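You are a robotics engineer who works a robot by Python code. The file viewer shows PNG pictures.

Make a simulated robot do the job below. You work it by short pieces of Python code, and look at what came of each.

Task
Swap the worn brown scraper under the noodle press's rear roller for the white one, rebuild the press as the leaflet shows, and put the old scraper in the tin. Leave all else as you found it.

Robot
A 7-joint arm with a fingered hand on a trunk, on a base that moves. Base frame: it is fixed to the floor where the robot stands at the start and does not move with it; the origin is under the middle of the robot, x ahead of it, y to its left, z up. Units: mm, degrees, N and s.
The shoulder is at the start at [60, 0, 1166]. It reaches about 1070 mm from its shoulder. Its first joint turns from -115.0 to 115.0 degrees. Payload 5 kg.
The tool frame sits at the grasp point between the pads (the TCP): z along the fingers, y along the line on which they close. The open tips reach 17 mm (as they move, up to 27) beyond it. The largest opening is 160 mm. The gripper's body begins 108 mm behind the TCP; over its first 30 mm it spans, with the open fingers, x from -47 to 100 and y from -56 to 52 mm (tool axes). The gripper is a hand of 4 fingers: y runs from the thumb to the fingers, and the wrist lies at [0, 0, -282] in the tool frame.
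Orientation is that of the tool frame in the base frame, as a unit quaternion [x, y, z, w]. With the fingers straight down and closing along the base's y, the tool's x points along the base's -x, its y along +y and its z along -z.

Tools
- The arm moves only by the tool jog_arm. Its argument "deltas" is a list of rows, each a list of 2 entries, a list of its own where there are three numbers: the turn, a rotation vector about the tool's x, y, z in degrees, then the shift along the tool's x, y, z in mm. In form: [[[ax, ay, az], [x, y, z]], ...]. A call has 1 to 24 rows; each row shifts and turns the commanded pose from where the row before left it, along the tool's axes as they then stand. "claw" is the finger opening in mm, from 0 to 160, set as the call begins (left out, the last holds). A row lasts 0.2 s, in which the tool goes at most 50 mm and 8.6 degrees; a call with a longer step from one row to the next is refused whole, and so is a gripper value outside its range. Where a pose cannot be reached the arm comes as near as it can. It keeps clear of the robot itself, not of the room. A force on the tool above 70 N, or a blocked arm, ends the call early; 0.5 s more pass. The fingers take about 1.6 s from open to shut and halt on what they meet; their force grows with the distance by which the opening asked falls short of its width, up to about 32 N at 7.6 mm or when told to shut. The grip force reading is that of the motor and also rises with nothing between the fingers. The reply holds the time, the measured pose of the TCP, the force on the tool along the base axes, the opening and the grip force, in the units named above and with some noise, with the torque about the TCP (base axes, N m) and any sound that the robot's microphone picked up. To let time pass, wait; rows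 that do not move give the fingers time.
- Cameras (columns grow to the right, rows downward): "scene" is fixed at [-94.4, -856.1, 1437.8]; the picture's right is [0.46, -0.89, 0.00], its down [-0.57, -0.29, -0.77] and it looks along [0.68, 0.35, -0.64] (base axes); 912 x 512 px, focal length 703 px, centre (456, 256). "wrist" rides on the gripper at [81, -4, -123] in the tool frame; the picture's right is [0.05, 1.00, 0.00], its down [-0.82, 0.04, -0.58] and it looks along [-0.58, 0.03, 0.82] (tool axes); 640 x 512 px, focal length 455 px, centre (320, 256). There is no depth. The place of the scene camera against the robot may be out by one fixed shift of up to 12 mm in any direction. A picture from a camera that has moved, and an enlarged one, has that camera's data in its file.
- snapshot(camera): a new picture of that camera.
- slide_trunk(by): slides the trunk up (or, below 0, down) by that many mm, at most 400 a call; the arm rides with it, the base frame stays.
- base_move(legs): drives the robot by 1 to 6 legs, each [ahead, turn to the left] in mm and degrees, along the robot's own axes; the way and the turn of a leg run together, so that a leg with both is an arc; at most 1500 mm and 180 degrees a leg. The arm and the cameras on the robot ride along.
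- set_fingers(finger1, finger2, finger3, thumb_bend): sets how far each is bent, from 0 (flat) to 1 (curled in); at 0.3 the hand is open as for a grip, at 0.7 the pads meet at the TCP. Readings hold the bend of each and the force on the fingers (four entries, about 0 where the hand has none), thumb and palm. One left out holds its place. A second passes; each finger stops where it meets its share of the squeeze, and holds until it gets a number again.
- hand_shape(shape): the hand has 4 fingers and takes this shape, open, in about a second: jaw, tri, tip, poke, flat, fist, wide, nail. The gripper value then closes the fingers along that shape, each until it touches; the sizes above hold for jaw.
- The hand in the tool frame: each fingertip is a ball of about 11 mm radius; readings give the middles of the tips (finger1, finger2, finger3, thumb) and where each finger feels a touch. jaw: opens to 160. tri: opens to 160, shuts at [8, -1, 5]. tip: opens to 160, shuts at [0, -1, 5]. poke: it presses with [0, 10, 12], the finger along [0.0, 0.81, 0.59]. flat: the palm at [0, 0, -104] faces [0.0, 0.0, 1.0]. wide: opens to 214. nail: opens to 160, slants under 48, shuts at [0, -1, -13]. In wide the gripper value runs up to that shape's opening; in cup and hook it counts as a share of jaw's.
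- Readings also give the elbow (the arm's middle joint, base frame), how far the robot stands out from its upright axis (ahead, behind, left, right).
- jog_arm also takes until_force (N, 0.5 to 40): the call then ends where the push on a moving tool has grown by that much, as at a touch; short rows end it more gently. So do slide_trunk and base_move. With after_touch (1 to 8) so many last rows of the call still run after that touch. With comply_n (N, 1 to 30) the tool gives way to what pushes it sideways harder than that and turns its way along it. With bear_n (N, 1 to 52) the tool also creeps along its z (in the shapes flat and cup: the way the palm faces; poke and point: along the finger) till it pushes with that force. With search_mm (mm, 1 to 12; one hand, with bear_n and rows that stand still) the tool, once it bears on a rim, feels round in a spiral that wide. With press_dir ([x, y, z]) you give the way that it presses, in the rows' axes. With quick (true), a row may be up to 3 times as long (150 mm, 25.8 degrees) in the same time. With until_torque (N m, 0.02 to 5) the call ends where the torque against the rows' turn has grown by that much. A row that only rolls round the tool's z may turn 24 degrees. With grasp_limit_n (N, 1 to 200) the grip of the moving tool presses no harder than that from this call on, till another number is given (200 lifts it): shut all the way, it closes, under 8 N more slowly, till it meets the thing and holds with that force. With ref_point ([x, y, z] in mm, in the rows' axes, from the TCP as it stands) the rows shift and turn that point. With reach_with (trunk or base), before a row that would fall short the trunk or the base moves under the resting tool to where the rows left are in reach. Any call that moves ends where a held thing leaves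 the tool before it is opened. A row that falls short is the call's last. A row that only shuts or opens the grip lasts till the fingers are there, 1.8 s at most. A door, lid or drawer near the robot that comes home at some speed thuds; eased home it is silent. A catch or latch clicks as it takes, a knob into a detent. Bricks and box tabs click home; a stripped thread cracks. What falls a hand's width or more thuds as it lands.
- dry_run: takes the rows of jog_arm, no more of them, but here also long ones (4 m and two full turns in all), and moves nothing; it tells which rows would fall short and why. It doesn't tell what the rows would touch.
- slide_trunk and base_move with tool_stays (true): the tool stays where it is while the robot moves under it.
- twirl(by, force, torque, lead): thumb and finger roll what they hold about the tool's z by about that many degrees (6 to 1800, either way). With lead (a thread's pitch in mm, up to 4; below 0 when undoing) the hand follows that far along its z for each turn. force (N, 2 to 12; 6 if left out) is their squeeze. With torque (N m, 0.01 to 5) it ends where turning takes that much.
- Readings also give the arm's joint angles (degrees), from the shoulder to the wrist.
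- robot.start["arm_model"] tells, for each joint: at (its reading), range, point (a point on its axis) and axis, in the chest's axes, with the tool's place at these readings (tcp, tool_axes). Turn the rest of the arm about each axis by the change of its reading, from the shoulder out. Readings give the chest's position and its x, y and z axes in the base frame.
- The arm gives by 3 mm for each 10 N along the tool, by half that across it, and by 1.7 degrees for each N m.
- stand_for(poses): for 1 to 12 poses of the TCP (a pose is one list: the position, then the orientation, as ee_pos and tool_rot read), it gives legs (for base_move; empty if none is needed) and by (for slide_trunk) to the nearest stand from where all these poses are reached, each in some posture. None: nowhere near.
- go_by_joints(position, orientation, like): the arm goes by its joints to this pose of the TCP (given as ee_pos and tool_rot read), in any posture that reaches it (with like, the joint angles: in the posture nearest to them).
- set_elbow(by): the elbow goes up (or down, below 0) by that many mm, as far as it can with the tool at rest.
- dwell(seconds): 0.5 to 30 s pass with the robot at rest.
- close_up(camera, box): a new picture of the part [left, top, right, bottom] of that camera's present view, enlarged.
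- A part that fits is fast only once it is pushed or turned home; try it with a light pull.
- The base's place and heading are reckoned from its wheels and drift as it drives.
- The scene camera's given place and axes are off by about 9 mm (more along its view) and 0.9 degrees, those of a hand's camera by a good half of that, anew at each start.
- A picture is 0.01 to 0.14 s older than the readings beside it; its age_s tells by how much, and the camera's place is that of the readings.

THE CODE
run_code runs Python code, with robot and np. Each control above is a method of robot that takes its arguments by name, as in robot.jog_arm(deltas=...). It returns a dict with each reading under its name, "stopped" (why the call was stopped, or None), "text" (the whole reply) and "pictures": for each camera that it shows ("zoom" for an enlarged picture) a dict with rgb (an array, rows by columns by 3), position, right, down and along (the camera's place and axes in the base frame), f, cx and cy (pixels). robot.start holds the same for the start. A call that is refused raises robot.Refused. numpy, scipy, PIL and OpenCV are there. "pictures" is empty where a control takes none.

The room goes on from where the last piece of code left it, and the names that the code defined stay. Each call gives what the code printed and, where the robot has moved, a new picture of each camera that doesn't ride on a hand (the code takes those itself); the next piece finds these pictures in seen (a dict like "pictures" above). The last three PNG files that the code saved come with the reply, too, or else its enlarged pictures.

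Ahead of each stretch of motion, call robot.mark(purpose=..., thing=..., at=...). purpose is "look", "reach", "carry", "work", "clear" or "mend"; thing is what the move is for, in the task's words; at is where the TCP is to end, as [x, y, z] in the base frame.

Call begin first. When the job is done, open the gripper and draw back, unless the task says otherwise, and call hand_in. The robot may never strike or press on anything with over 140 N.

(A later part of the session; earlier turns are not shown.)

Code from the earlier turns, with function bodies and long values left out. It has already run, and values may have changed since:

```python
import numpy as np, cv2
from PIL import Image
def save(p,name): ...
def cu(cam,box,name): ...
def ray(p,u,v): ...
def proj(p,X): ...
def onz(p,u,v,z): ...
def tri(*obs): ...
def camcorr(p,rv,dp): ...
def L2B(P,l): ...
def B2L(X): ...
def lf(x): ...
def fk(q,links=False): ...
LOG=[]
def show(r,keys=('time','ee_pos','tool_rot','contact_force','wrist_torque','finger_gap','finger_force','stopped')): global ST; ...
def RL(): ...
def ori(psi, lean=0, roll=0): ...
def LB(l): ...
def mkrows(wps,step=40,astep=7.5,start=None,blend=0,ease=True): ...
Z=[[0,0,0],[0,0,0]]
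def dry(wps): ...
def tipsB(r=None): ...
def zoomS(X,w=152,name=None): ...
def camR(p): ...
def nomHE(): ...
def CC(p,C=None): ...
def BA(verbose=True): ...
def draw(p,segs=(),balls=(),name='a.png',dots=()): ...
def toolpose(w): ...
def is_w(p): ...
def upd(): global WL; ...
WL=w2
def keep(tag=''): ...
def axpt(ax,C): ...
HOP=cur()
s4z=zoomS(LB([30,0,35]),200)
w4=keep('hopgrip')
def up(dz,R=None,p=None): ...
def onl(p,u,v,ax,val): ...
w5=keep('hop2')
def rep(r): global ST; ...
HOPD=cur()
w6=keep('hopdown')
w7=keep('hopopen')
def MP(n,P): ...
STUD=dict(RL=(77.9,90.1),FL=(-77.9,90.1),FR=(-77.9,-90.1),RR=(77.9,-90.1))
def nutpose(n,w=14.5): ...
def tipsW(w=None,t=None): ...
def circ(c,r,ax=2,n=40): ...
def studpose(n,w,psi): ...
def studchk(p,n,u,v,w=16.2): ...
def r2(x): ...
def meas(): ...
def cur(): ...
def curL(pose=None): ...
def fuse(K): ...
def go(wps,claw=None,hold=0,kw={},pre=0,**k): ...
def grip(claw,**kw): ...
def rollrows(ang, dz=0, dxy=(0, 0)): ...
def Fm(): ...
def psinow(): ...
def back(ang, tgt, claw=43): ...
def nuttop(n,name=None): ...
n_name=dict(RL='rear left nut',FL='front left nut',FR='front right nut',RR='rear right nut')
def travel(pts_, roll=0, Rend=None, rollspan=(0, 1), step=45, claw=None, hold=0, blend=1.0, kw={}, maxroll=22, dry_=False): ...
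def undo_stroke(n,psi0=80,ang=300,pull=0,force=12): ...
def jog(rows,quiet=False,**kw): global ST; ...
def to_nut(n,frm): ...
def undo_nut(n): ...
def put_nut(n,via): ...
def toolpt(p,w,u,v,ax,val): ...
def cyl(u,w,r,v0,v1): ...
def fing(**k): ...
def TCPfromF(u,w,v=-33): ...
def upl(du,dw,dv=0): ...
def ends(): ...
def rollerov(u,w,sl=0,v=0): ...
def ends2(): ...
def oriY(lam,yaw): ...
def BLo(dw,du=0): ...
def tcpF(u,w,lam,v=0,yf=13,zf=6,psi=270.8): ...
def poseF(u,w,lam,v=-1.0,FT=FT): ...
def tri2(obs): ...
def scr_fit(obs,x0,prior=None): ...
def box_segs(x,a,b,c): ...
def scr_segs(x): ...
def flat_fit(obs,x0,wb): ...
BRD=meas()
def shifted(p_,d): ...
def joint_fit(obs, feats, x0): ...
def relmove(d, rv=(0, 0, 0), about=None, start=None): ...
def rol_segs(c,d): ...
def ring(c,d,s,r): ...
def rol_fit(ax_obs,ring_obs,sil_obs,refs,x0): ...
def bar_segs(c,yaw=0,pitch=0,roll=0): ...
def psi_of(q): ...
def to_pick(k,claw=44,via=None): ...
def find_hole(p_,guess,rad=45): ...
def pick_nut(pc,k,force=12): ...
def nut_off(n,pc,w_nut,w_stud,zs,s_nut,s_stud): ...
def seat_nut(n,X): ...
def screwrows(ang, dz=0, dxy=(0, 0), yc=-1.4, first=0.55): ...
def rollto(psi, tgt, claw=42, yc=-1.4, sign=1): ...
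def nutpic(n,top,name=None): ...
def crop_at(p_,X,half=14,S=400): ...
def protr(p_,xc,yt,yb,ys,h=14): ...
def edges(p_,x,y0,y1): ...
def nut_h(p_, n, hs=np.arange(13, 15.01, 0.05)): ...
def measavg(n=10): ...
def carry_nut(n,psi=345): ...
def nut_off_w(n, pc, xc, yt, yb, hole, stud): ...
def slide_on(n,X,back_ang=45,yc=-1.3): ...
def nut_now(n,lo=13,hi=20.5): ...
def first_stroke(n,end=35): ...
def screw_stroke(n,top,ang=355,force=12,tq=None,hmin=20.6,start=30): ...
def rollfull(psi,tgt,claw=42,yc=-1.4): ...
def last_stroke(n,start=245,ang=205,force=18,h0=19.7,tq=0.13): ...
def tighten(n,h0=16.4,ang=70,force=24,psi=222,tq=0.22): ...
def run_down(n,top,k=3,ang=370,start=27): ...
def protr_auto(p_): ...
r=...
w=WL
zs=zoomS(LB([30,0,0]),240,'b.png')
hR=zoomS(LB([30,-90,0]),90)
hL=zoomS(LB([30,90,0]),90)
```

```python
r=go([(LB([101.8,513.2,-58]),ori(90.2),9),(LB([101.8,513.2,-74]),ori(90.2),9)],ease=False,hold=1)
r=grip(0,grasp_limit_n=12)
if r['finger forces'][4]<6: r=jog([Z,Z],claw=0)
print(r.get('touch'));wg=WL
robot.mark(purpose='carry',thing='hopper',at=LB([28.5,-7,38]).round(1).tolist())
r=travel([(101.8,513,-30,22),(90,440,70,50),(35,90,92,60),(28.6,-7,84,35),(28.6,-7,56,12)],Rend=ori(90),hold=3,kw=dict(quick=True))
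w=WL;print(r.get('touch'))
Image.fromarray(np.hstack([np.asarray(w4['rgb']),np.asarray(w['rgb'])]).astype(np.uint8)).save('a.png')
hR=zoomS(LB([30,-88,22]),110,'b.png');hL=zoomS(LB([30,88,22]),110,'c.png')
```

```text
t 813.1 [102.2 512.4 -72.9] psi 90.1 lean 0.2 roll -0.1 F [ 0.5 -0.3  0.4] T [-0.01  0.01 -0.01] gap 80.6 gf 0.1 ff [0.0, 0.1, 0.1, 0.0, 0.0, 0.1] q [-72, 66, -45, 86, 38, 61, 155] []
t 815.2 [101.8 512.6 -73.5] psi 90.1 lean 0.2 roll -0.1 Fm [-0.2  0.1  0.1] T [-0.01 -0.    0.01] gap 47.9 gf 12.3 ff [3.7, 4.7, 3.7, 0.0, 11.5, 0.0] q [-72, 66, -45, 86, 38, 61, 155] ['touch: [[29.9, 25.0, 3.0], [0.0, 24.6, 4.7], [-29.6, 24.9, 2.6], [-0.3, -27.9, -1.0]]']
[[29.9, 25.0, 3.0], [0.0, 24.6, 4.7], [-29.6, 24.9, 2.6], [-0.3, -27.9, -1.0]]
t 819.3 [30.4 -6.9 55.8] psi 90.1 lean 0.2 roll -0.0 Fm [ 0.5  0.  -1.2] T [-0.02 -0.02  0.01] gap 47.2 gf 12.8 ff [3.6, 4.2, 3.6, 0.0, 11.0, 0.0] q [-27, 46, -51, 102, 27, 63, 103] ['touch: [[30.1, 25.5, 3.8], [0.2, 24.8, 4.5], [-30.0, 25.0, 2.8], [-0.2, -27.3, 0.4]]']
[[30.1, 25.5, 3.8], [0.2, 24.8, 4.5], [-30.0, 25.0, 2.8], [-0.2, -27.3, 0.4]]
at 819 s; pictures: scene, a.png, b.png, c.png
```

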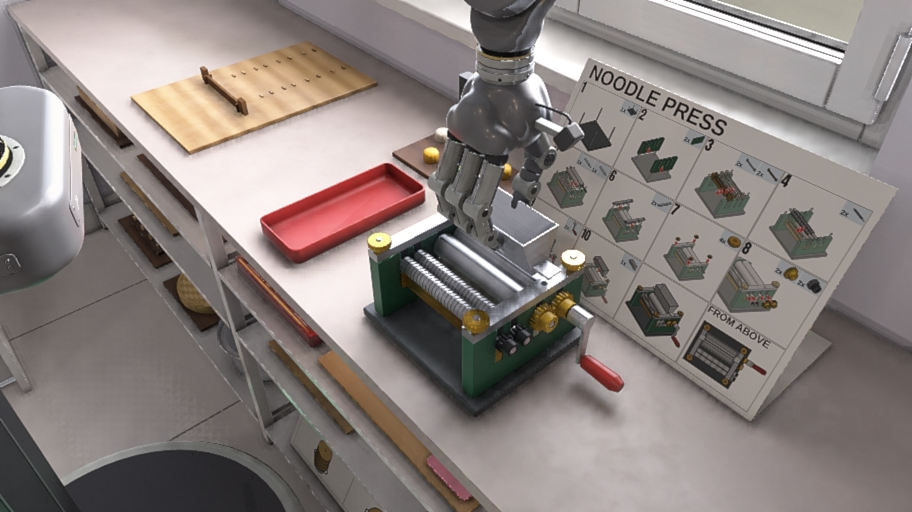

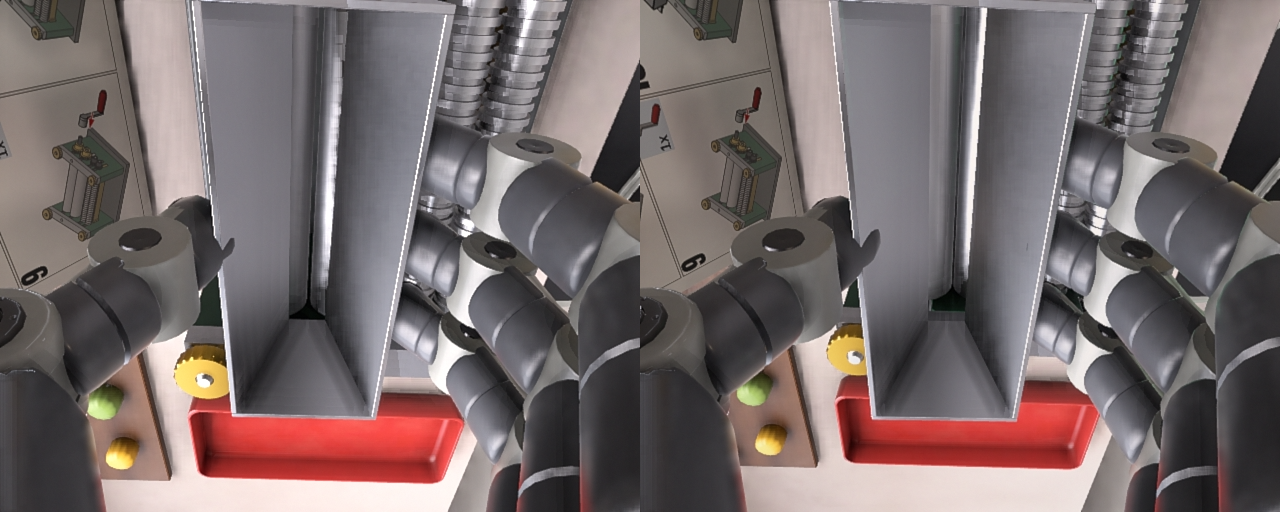

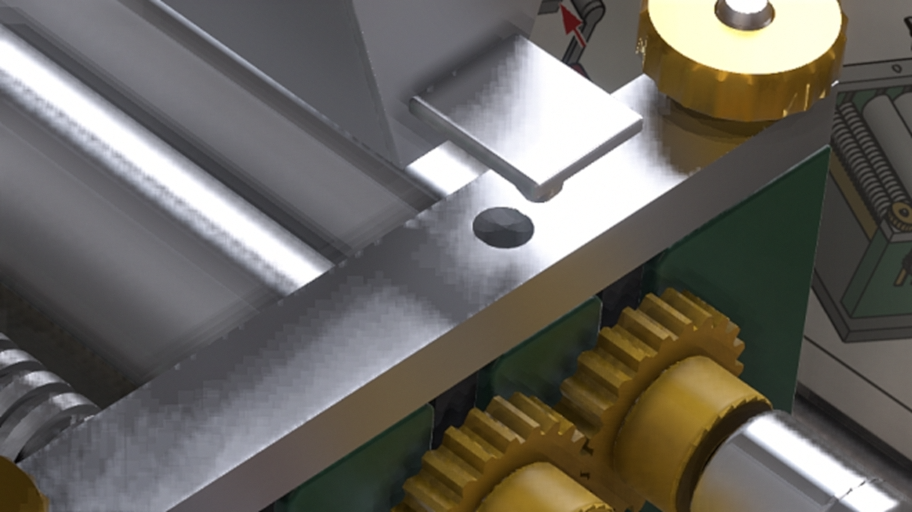

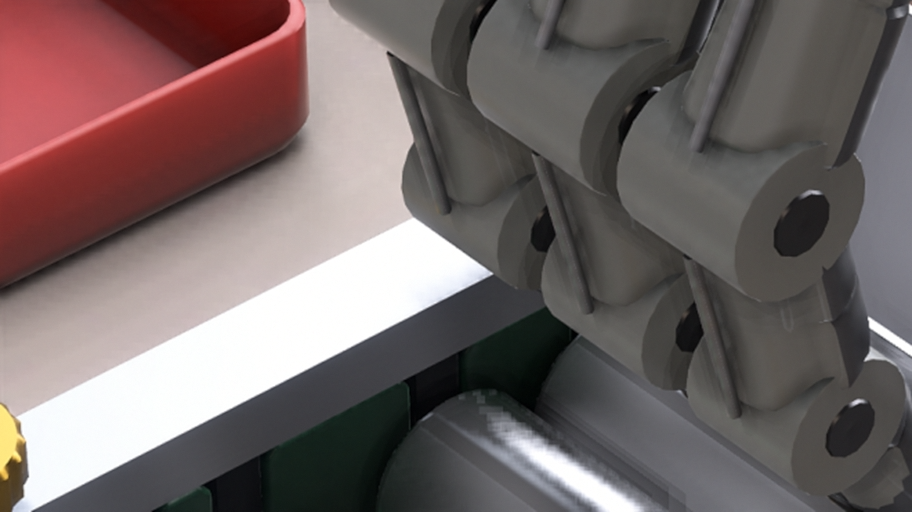

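```python
dz=B2L(meas()[0])[2]-38.2;print('lift',dz)
print('seated',[onl(s4z,a,b,2,2.5).round(1) for a,b in [(705,474),(765,443),(643,430)]])
for e in (-1,0,1): print('now',e,[onl(hR,a,b,2,2.5+dz+e).round(1) for a,b in [(537,186),(642,118),(411,97)]],'peg',onl(hR,543,190,2,dz+e-10).round(1))
print('hole',onl(hR,503,227,2,0).round(1))
print('RL stud in wrist: w4',onl(w4,205,381,2,16.2).round(1),'now',onl(w,214,357,2,16.2).round(1))
for nm,pic,pts_,h in (('w4',w4,[(233,415),(376,419),(192,0),(450,13)],41),('now',w,[(232,417),(376,420.5),(191,0),(451,10)],41+dz)):
    Q=np.array([onl(pic,a,b,2,h) for a,b in pts_]);print(nm,'far mid',Q[:2].mean(0).round(1),'near mid',Q[2:].mean(0).round(1))
```

```text
lift 17.55590925904646
seated [array([ 20.3, -97.1,   2.5]), array([ 40.4, -99.1,   2.5]), array([ 20.3, -74.9,   2.5])]
now -1 [array([  23.2, -100.7,   19.1]), array([  44.6, -100.5,   19.1]), array([ 23.4, -76.1,  19.1])] peg [ 34.  -92.9   6.6]
now 0 [array([  22.3, -101.5,   20.1]), array([  43.7, -101.2,   20.1]), array([ 22.6, -76.9,  20.1])] peg [ 33.1 -93.6   7.6]
now 1 [array([  21.5, -102.2,   21.1]), array([  42.8, -102. ,   21.1]), array([ 21.7, -77.6,  21.1])] peg [ 32.3 -94.3   8.6]
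hole [ 29.7 -89.9   0. ]
RL stud in wrist: w4 [77.1 88.8 16.2] now [78.3 89.7 16.2]
w4 far mid [30.2 78.9 41. ] near mid [ 31.3 -70.6  41. ]
now far mid [31.7 78.3 58.6] near mid [ 32.5 -73.7  58.6]
at 819 s; pictures: none, as the robot has not moved
```

```python
r=go([relmove([-1.8,3.8,-5.5])],step=3,ease=False,hold=2)
w=WL;hR=zoomS(LB([30,-88,22]),110,'b.png');save(w,'a.png');dz=B2L(meas()[0])[2]-38.2;print(dz)
def tab_segs(dz,du=0,dv=0):
    c=np.array([29.7+du,-89.9+dv,dz]);return box_segs(np.r_[c,0,0,0],(-10.6,10.6),(-8.2,15),(0,2.5))+[circ(c+[0,0,-10],3)]
draw(hR,tab_segs(dz),name='b.png');draw(s4z,tab_segs(0),name='c.png')
```

```text
t 820.4 [26.6 -2.9 50.6] psi 90.1 lean 0.2 roll 0.0 Fm [-0.1  0.2 -1.2] T [-0.    0.03  0.02] gap 47.0 gf 11.5 ff [3.6, 4.3, 3.7, 0.0, 11.1, 0.1] q [-28, 46, -51, 103, 28, 62, 103] ['touch: [[29.7, 25.1, 4.0], [0.3, 25.1, 3.6], [-29.9, 25.1, 3.2], [-0.5, -28.5, -0.4]]']
12.377539113212876
at 820 s; pictures: scene, a.png, b.png, c.png
```

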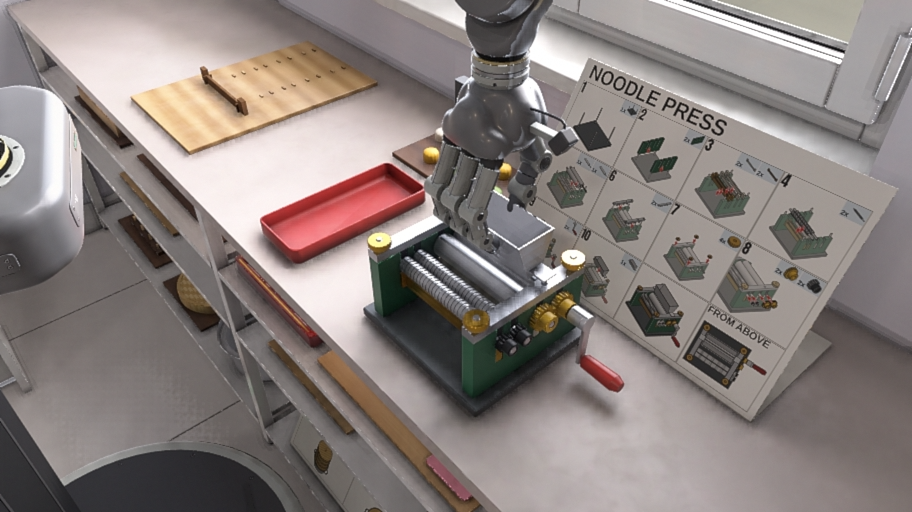

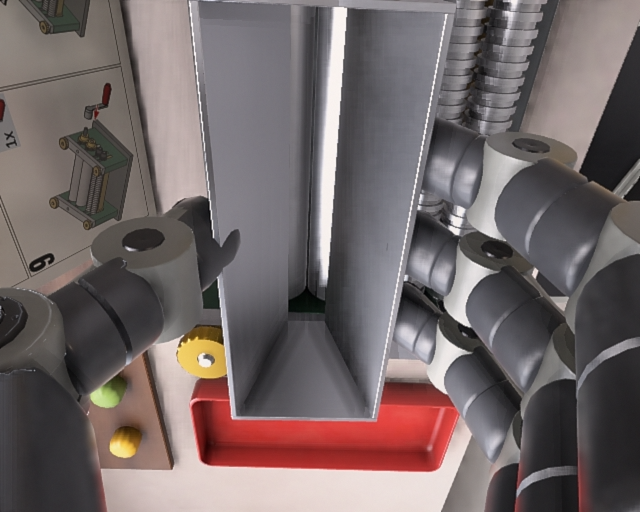

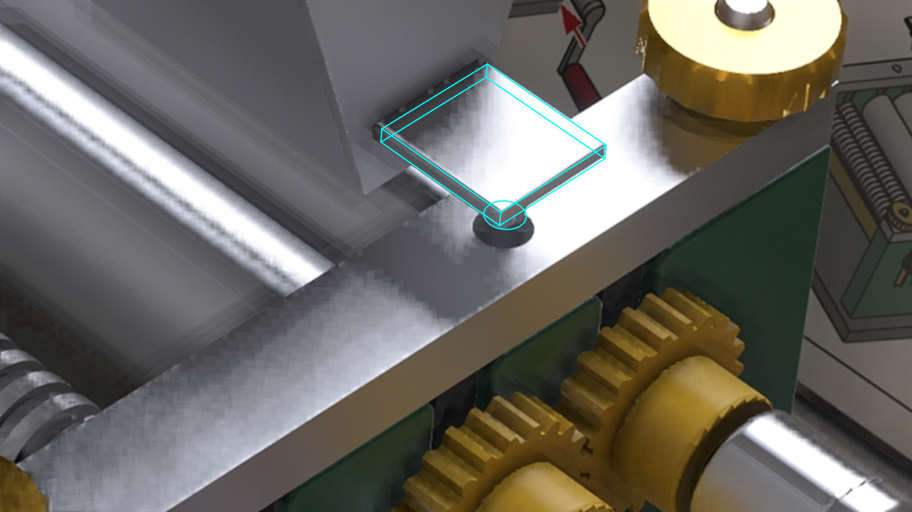

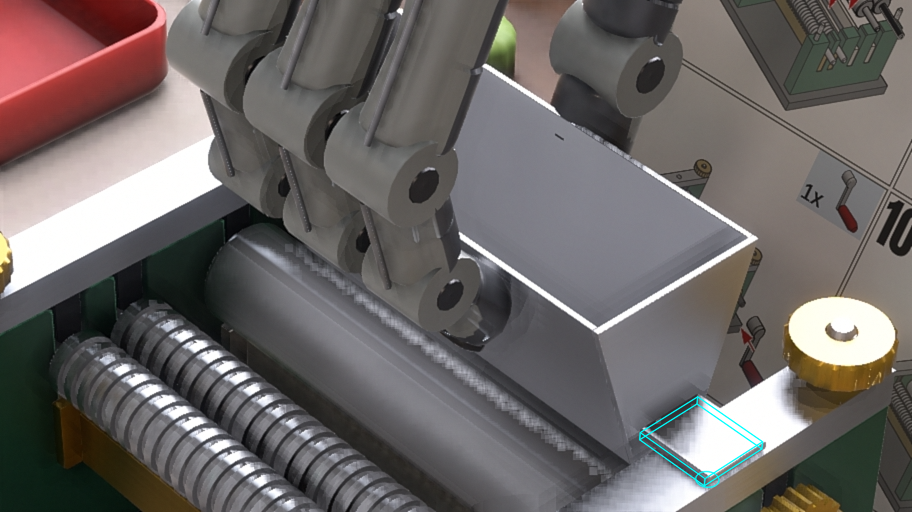

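```python
r=go([relmove([0.6,0,-1]),relmove([0.6,0,-15])],step=2.2,ease=False,kw=dict(until_force=2.5))
w=WL;hR=zoomS(LB([30,-88,22]),110);save(w,'a.png');dz=B2L(meas()[0])[2]-38.2;print(dz,r.get('touch'))
draw(hR,tab_segs(0),name='b.png')
```

```text
t 822.6 [27.8 -3.1 36.9] psi 90.0 lean 0.2 roll -0.0 F [1.1 0.6 0.5] T [ 0.03  0.04 -0.04] gap 45.1 gf 11.9 ff [3.6, 3.4, 3.5, 0.1, 10.1, 0.1] q [-27, 48, -50, 103, 30, 60, 102] ['touch: [[30.1, 23.8, 2.7], [0.5, 23.5, 3.9], [-30.5, 23.7, 3.6], [0.0, -29.8, -0.5]]', "stopped in row 7: the force on the tool changed by as much as was asked; the commanded pose now lies on the row's line, as far along as the tool got"]
-1.3136858413815418 [[30.1, 23.8, 2.7], [0.5, 23.5, 3.9], [-30.5, 23.7, 3.6], [0.0, -29.8, -0.5]]
at 823 s; pictures: scene, a.png, b.png
```

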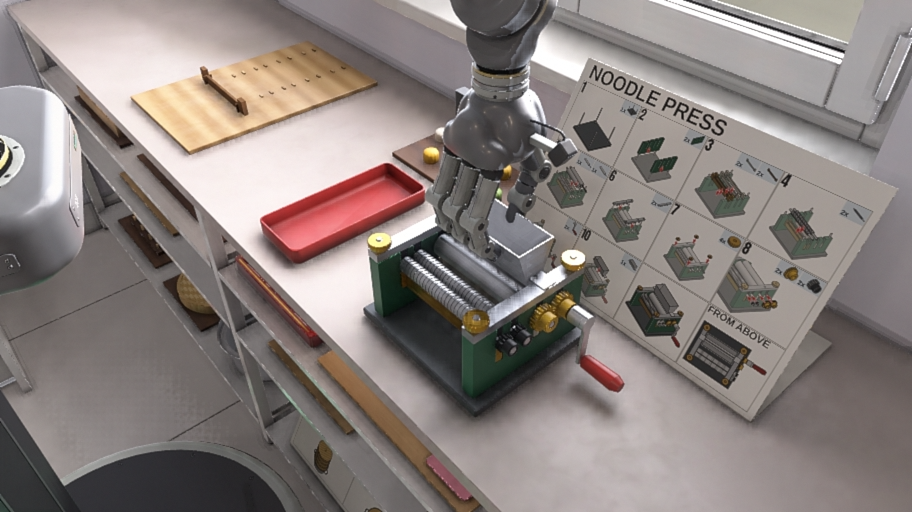

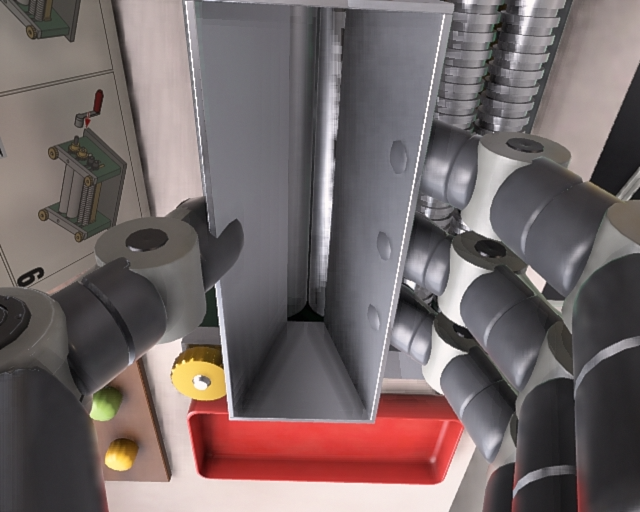

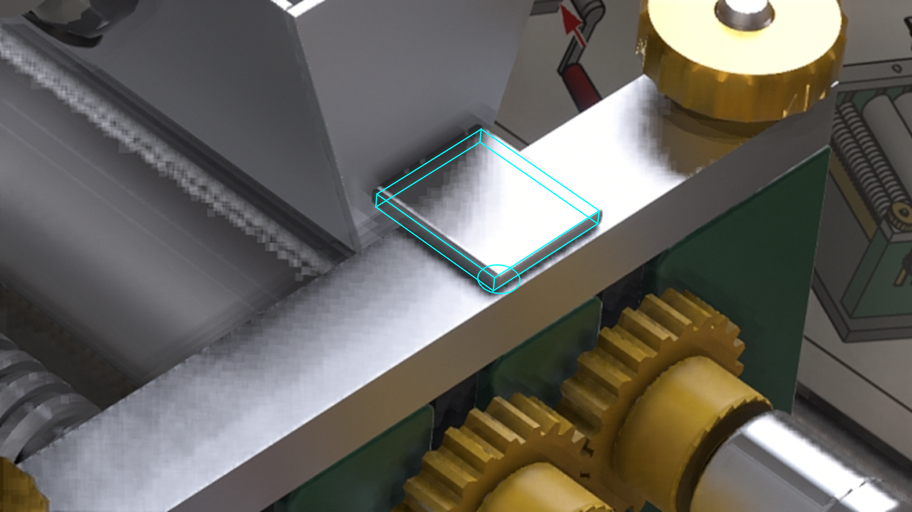

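```python
robot.mark(purpose='clear',thing='hopper',at=LB([28,-3,85]).round(1).tolist())
r=jog([Z,[[0,0,0],[0,0,-16]],[[0,0,0],[0,0,-30]]],claw=76,quiet=True)
print(curL(BRD))
robot.mark(purpose='reach',thing='worn brown scraper',at=LB([40,806,-95]).round(1).tolist())
r=travel([(30,60,105,40),(40,700,40,80),(40.5,806,-20,55),(40.5,806,-68,28)],roll=269.3-psinow(),rollspan=(0,3),Rend=ori(269.3),claw=30,hold=3,kw=dict(quick=True))
w=WL;save(w,'a.png');zs=zoomS(LB([20,0,0]),260,'b.png');zT=zoomS(LB([10,316,-115]),200,'c.png')
```

```text
(array([ 40.8, 807.8, -94.8]), 'psi 269.3 lean 0.1 roll -0.1')
t 828.6 [ 41.1 805.5 -68.7] psi 269.3 lean -0.1 roll 0.0 Fm [ 0.1  0.3 -0.1] T [-0.06 -0.01 -0.02] gap 29.8 gf 0.0 ff [0.0, 0.1, 0.0, 0.0, 0.0, 0.0] q [-68, 74, -5, 45, -14, 72, 27] []
at 829 s; pictures: scene, a.png, b.png, c.png
```

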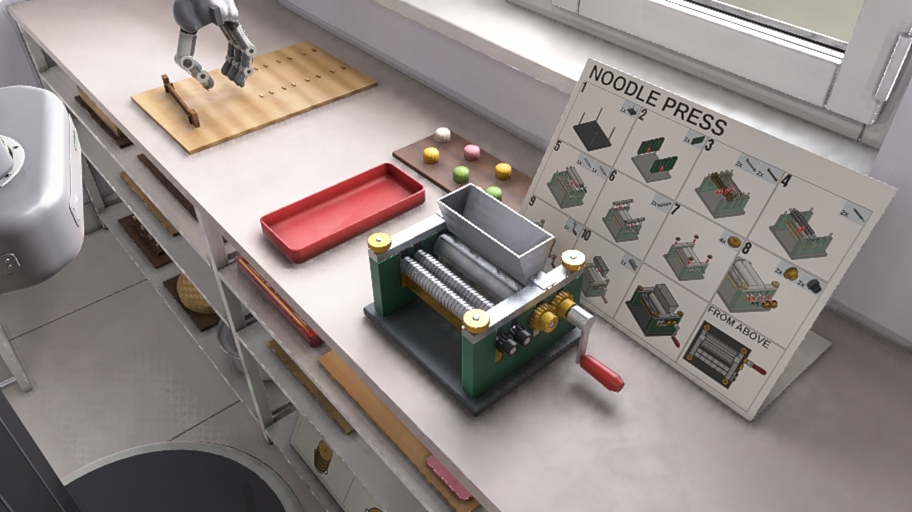

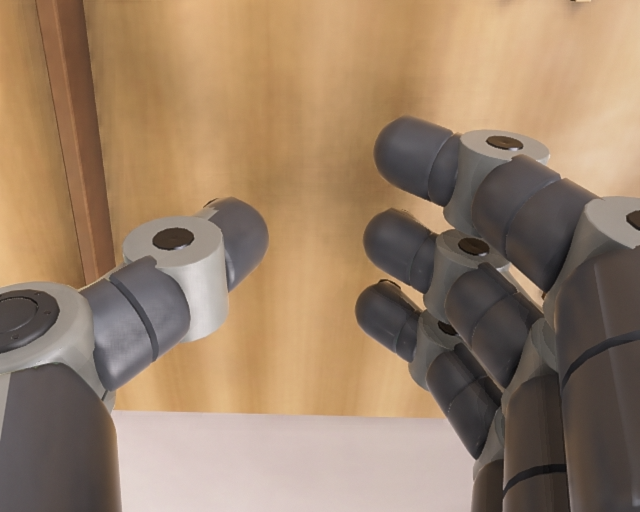

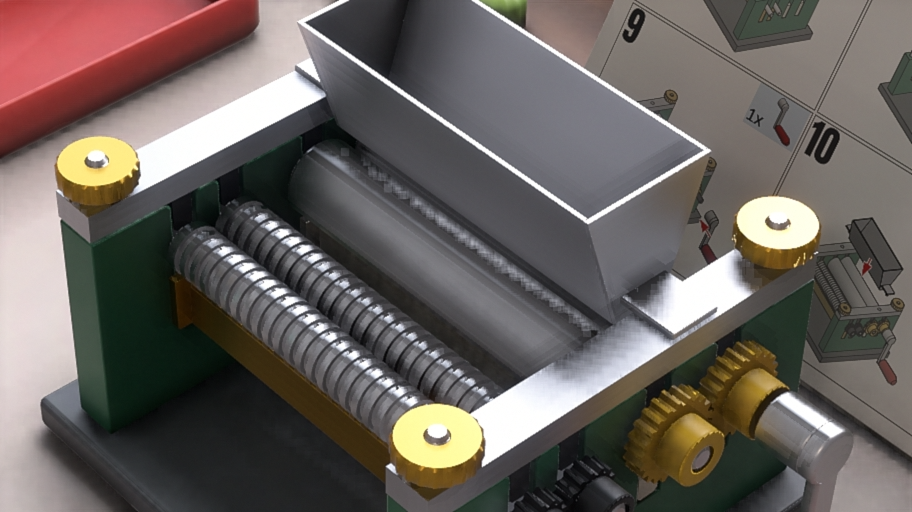

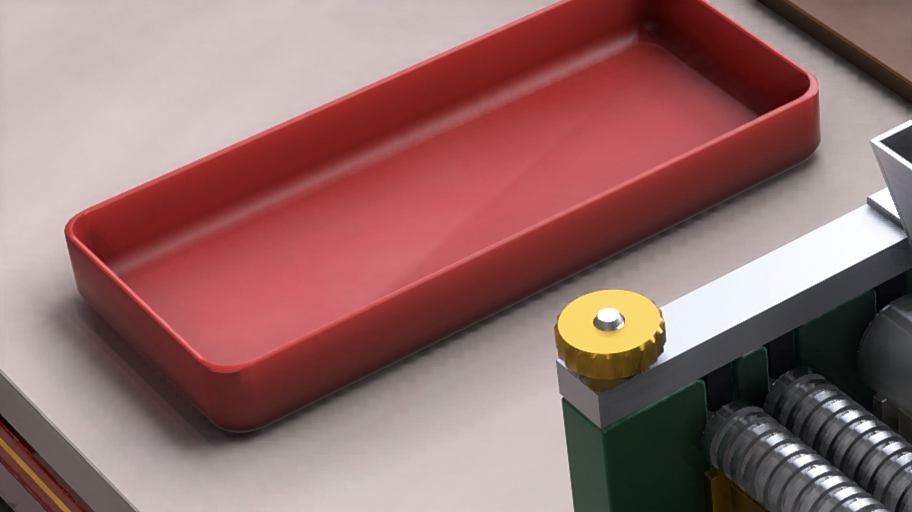

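```python
for L in LOG[-3:]: print(L['time'],L['stopped'],[l for l in L['text'].split('\n') if 'sound' in l or 'hear' in l or 'touch' in l or 'short' in l])
z=zoomS(LB([-30,806,-95]),200,'a.png');w=robot.snapshot(camera='wrist')['pictures']['wrist'];save(w,'b.png')
s=robot.snapshot(camera='scene')['pictures']['scene'];save(s,'c.png')
```

```text
822.6 stopped in row 7: the force on the tool changed by as much as was asked; the commanded pose now lies on the row's line, as far along as the tool got ['touch: [[30.1, 23.8, 2.7], [0.5, 23.5, 3.9], [-30.5, 23.7, 3.6], [0.0, -29.8, -0.5]]']
824.7 None []
828.6 None []
at 829 s; pictures: a.png, b.png, c.png
```

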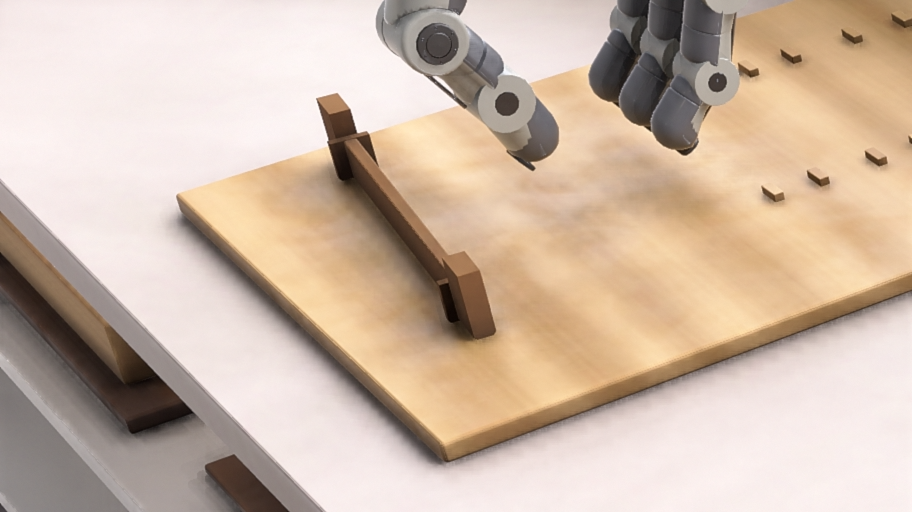

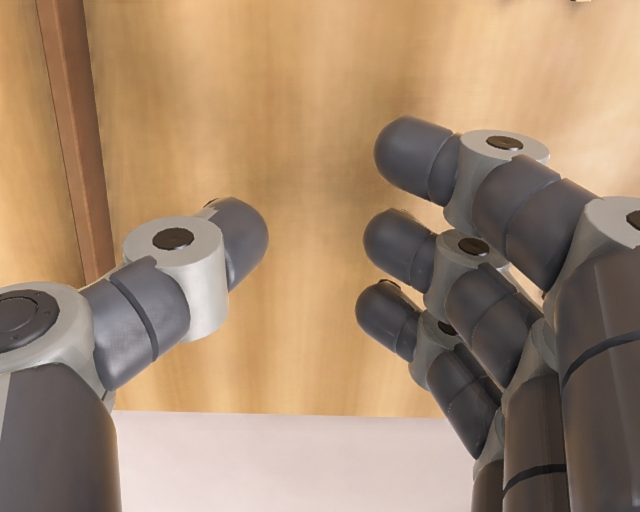

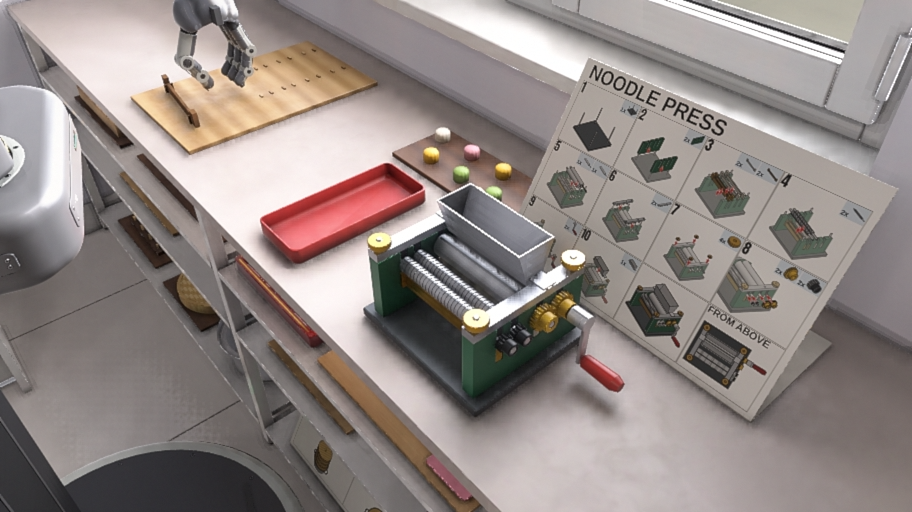

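```python
obs=[(z,(-4.5,-80,29.5),(444,257)),(z,(4.5,-80,29.5),(465,251)),(z,(4.5,-100,29.5),(479,269)),(z,(-4.5,-100,29.5),(457,277)),(z,(-4.5,-100,0),(474,338)),(z,(4.5,-100,0),(496,332)),
(z,(-4.5,100,29.5),(316,98)),(z,(4.5,100,29.5),(337,93)),(z,(4.5,80,29.5),(350,108)),(z,(-4.5,80,29.5),(328,113))]
xB,e=flat_fit(obs,[-50,806,0],-113.5);print(xB.round(1),e);xB[1]-=6.8
print([onl(w,a,b,2,-96.5).round(1) for a,b in [(49,0),(89,270)]])
draw(w,scr_segs(xB),name='c.png')
Rg=ori(270+xB[5]);robot.mark(purpose='reach',thing='worn brown scraper',at=LB([xB[0],xB[1],-95]).round(1).tolist())
r=go([(LB([20,804,-56]),cur()[1],25),(LB([xB[0]+8,xB[1],-56]),Rg,30),(LB([xB[0],xB[1],-68]),Rg,12)],blend=0.6,hold=2)
w=WL;draw(w,scr_segs(xB),name='a.png');z=zoomS(LB([-30,806,-95]),200,'b.png')
```

```text
[ -41.2  831.3 -113.5    0.     0.    -6.6] 0.7846426090657332
[array([-36.8, 867.7, -96.5]), array([-49.6, 771.8, -96.5])]
t 830.2 [-39.9 825.  -67.5] psi 263.4 lean -0.1 roll 0.0 Fm [-0.   0.5  0. ] T [-0.02  0.01  0.  ] gap 29.8 gf 0.1 ff [0.1, 0.0, 0.0, 0.0, 0.0, 0.0] q [-74, 67, -6, 60, -11, 63, 41] []
at 830 s; pictures: scene, c.png, a.png, b.png
```

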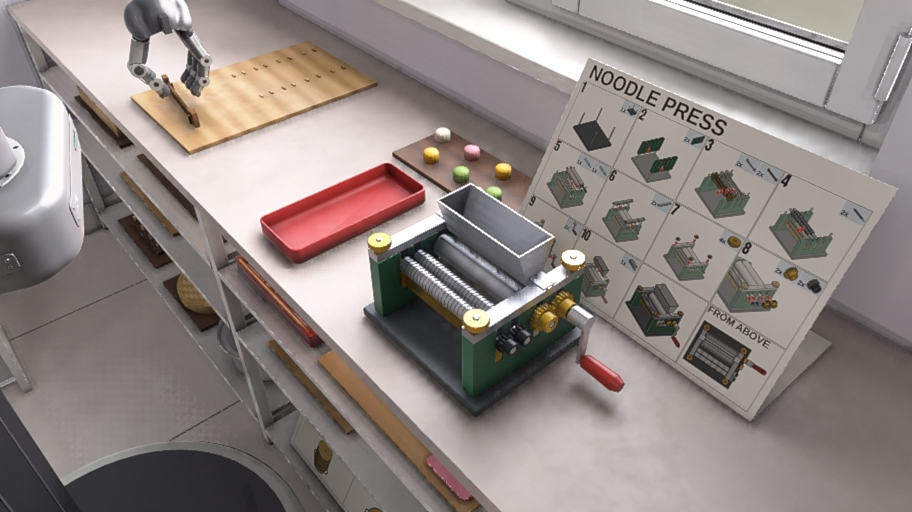

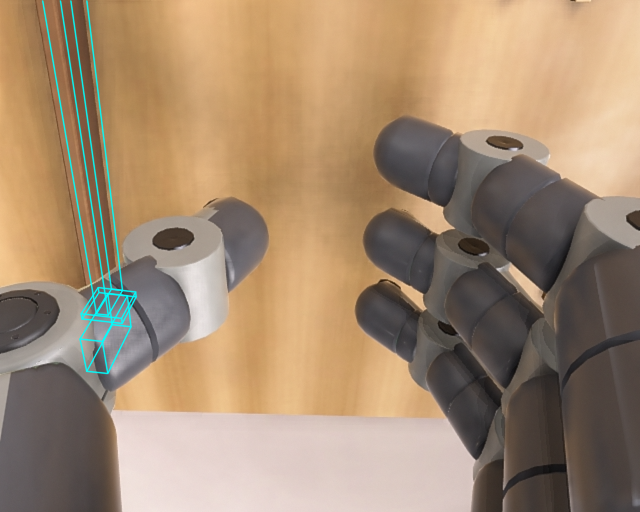

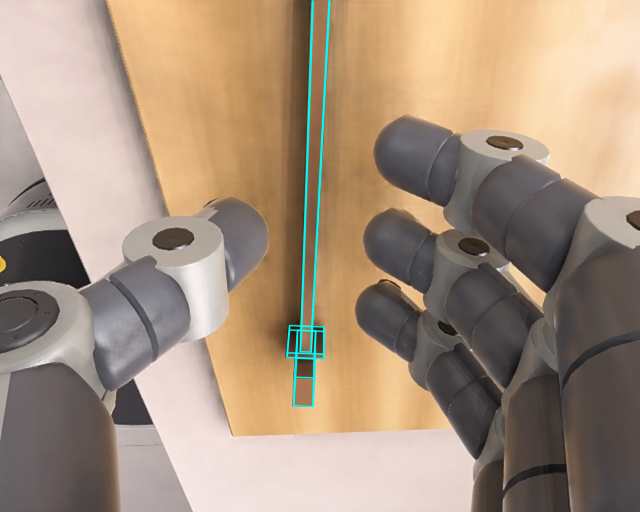

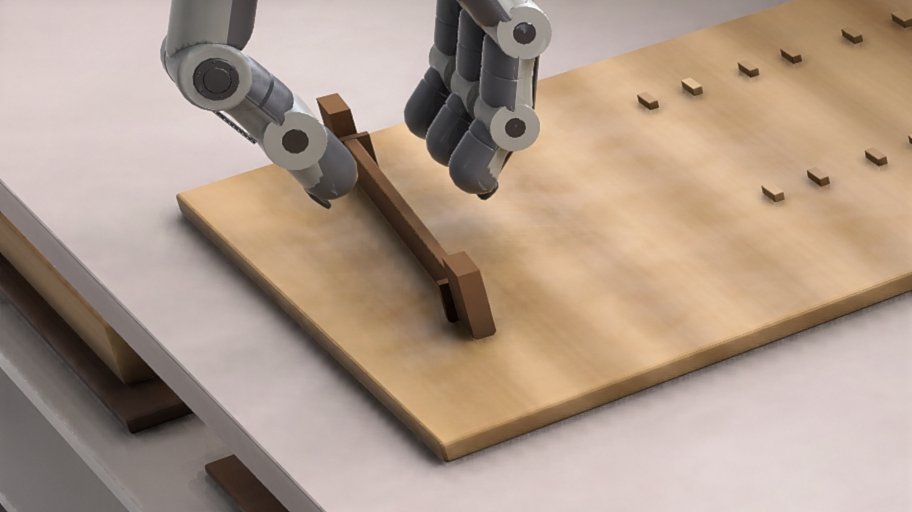

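```python
fuse(0.6)
r=go([(LB([xB[0]-0.3,xB[1],-84]),Rg,10),(LB([xB[0]-0.3,xB[1],-94.4]),Rg,6)],ease=False,hold=1)
r=jog([Z,Z],claw=0,grasp_limit_n=12)
if r['finger forces'][4]<6: r=jog([Z,Z],claw=0)
print(r.get('touch'));pGB=meas();save(WL,'a.png')
zT=zoomS(LB([10,316,-100]),220)
def tin_segs(c,L=249,W=105,yaw=0,h=-102): return box_segs(np.array([c[0],c[1],-124,0,0,yaw]),(-L/2,L/2),(-W/2,W/2),(0,h+124))
draw(zT,tin_segs((9.5,316.5)),name='b.png')
```

```text
t 831.5 [-41.5 823.6 -95.1] psi 263.4 lean -0.2 roll 0.1 F [ 1.7 -0.2  1.6] T [-0.02 -0.08 -0.01] gap 29.9 gf 0.0 ff [0.0, 1.8, 0.2, 0.0, 0.1, 0.0] q [-74, 69, -5, 59, -10, 60, 42] ['touch: [-, [-0.1, 23.6, 18.5], -, -]']
t 832.8 [-42.6 824.2 -93.2] psi 263.5 lean 0.1 roll 0.0 Fm [-0.1  0.   2.6] T [-0.02  0.09  0.  ] gap 1.8 gf 10.5 ff [0.7, 0.6, 0.6, 0.0, 5.3, 0.0] q [-74, 69, -5, 59, -10, 60, 42] ['touch: [[29.6, 0.5, 7.1], [0.2, -0.2, 7.2], [-29.7, -0.1, 6.3], [-1.8, -13.8, 14.1]]']
t 833.3 [-42.3 823.6 -95.6] psi 263.4 lean -0.0 roll -0.1 Fm [-0.4  0.2  1.9] T [-0.03  0.01  0.01] gap 2.7 gf 11.5 ff [3.3, 3.2, 3.4, 0.0, 10.8, 0.1] q [-74, 69, -5, 59, -10, 60, 42] ['touch: [[30.1, 0.5, 6.1], [-0.3, 2.2, 6.1], [-30.4, -0.5, 5.7], [-0.7, -6.1, 5.1]]']
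[[30.1, 0.5, 6.1], [-0.3, 2.2, 6.1], [-30.4, -0.5, 5.7], [-0.7, -6.1, 5.1]]
at 833 s; pictures: scene, a.png, b.png
```

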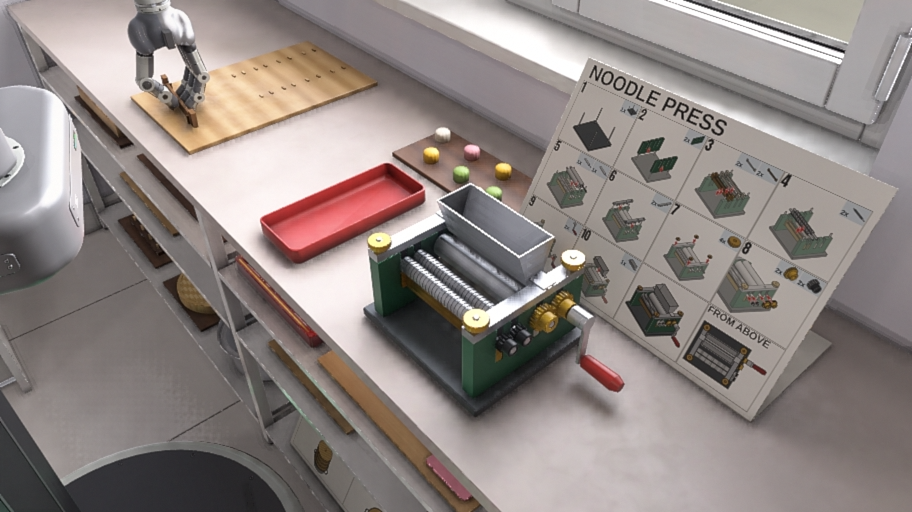

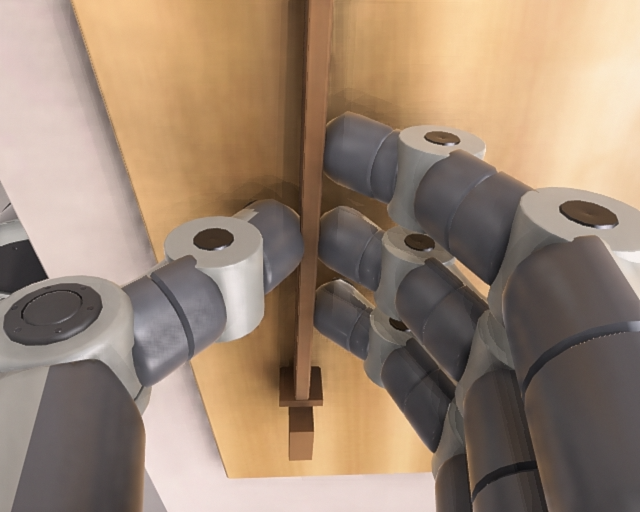

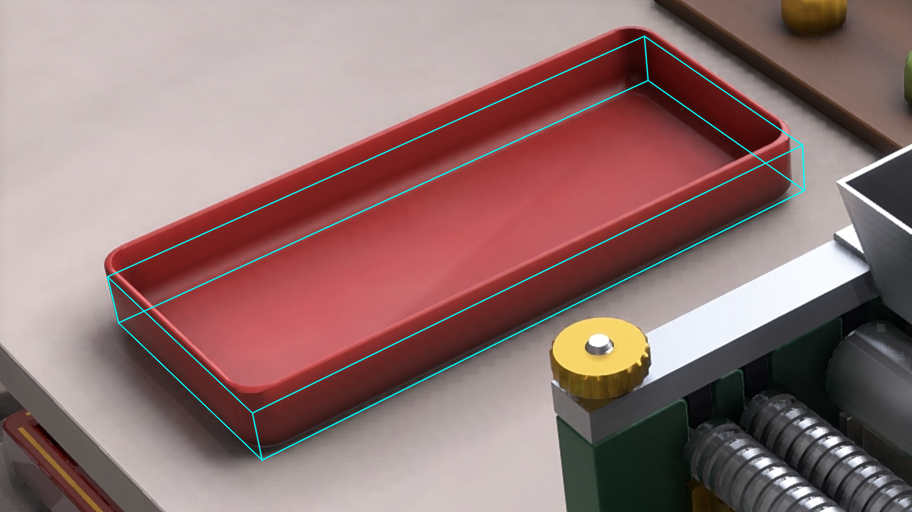

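```python
robot.mark(purpose='carry',thing='worn brown scraper',at=LB([10,315,-102]).round(1).tolist())
p=B2L(cur()[0])
r=travel([(p[0],p[1],-60,20),(-25,720,-15,45),(10,400,-15,70),(10,315,-30,40),(10,315,-68,18)],roll=180-psinow(),rollspan=(1,3),Rend=ori(180),hold=2,kw=dict(quick=True))
w=WL;draw(w,tin_segs((10,317),h=-94),name='a.png');zT=zoomS(LB([10,316,-80]),220);draw(zT,tin_segs((10,317),h=-94),name='b.png')
```

```text
t 836.8 [  8.7 313.9 -67.2] psi 180.1 lean 0.2 roll -0.0 Fm [ 0.2 -0.4 -0.7] T [-0.    0.01 -0.03] gap 2.4 gf 11.9 ff [3.1, 3.3, 3.1, 0.0, 9.7, 0.0] q [-42, 43, -19, 116, 24, 29, 64] ['touch: [[30.4, 0.6, 5.3], [0.4, 0.6, 6.2], [-30.4, 0.4, 5.7], [-0.2, -5.4, 5.0]]']
at 837 s; pictures: scene, a.png, b.png
```

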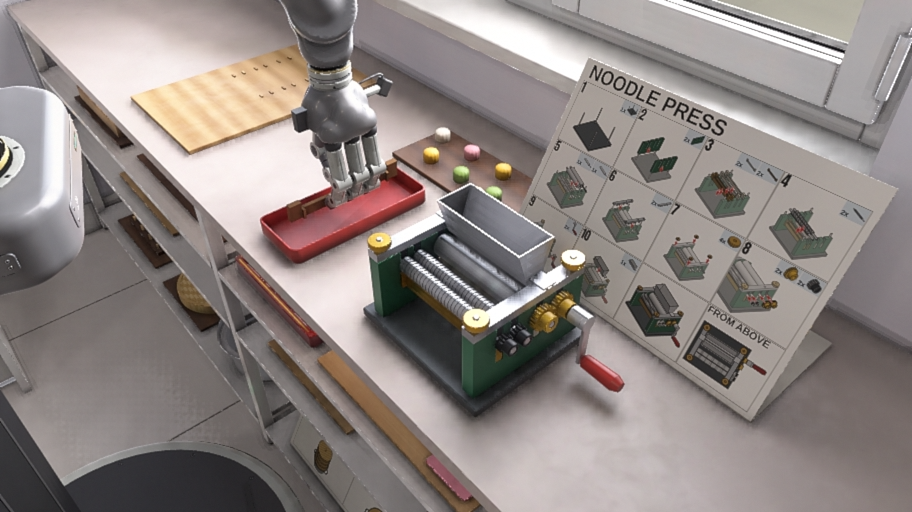

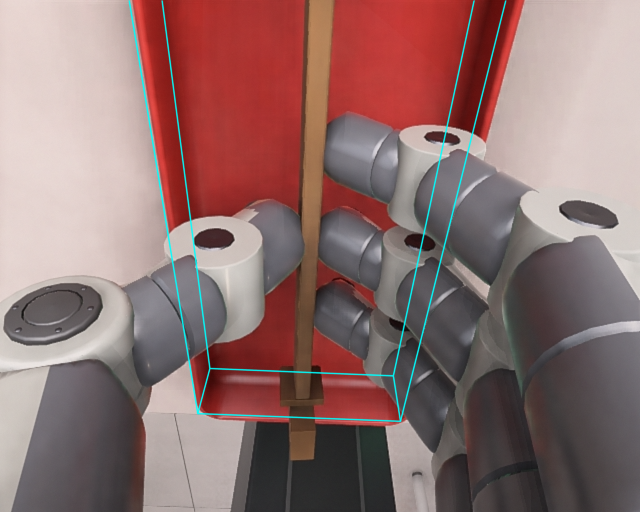

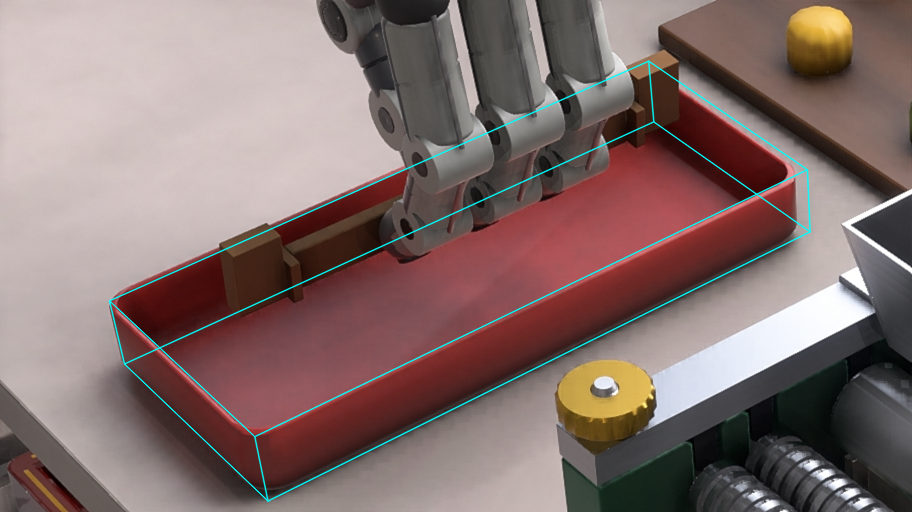

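```python
r=go([relmove([0.5,-0.5,-26])],step=10,ease=False)
r=go([relmove([0,0,-11])],step=3,ease=False,kw=dict(until_force=1.8));print(r.get('touch'))
save(WL,'c.png')
robot.mark(purpose='clear',thing='worn brown scraper',at=LB([-40,316,90]).round(1).tolist())
r=jog([Z,[[0,0,0],[0,0,-10]],[[0,0,0],[0,0,-22]]],claw=15,quiet=True);print(curL())
r=travel([(6,314,-20,35),(-45,330,95,40)],claw=90,hold=1)
w=WL;save(w,'a.png');zT=zoomS(LB([10,316,-80]),220,'b.png')
```

```text
t 837.9 [ 11.  313.3 -93.8] psi 180.1 lean 0.2 roll 0.0 F [ 0.2  0.1 -0.4] T [-0.04  0.    0.03] gap 2.4 gf 12.6 ff [3.3, 3.2, 3.3, 0.0, 9.8, 0.1] q [-40, 47, -17, 115, 26, 26, 63] ['touch: [[29.9, 0.8, 5.4], [0.0, 0.7, 5.7], [-30.3, 0.7, 6.3], [-0.4, -4.9, 6.2]]']
t 839.3 [  10.9  313.5 -100.2] psi 180.1 lean 0.1 roll 0.0 F [ 0.  -0.5  1. ] T [-0.   -0.04  0.  ] gap 3.0 gf 11.8 ff [3.8, 3.2, 3.8, 0.0, 10.8, 0.0] q [-40, 48, -16, 115, 27, 26, 63] ['touch: [[29.6, 1.2, 4.7], [-0.6, 1.3, 5.6], [-30.0, 0.7, 4.8], [-0.1, -5.7, 3.8]]', "stopped in row 4: the force on the tool changed by as much as was asked; the commanded pose now lies on the row's line, as far along as the tool got"]
[[29.6, 1.2, 4.7], [-0.6, 1.3, 5.6], [-30.0, 0.7, 4.8], [-0.1, -5.7, 3.8]]
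(array([ 11.7, 312.4, -70. ]), 'psi 180.1 lean 0.0 roll 0.0')
t 843.1 [-44.7 329.3  93.1] psi 180.1 lean 0.0 roll 0.1 F [ 0.5 -0.7 -0.1] T [-0.01  0.04  0.02] gap 89.8 gf 0.1 ff [0.0, 0.1, 0.0, 0.0, 0.0, 0.0] q [-58, 19, -33, 126, 4, 46, 75] []
at 843 s; pictures: scene, c.png, a.png, b.png
```

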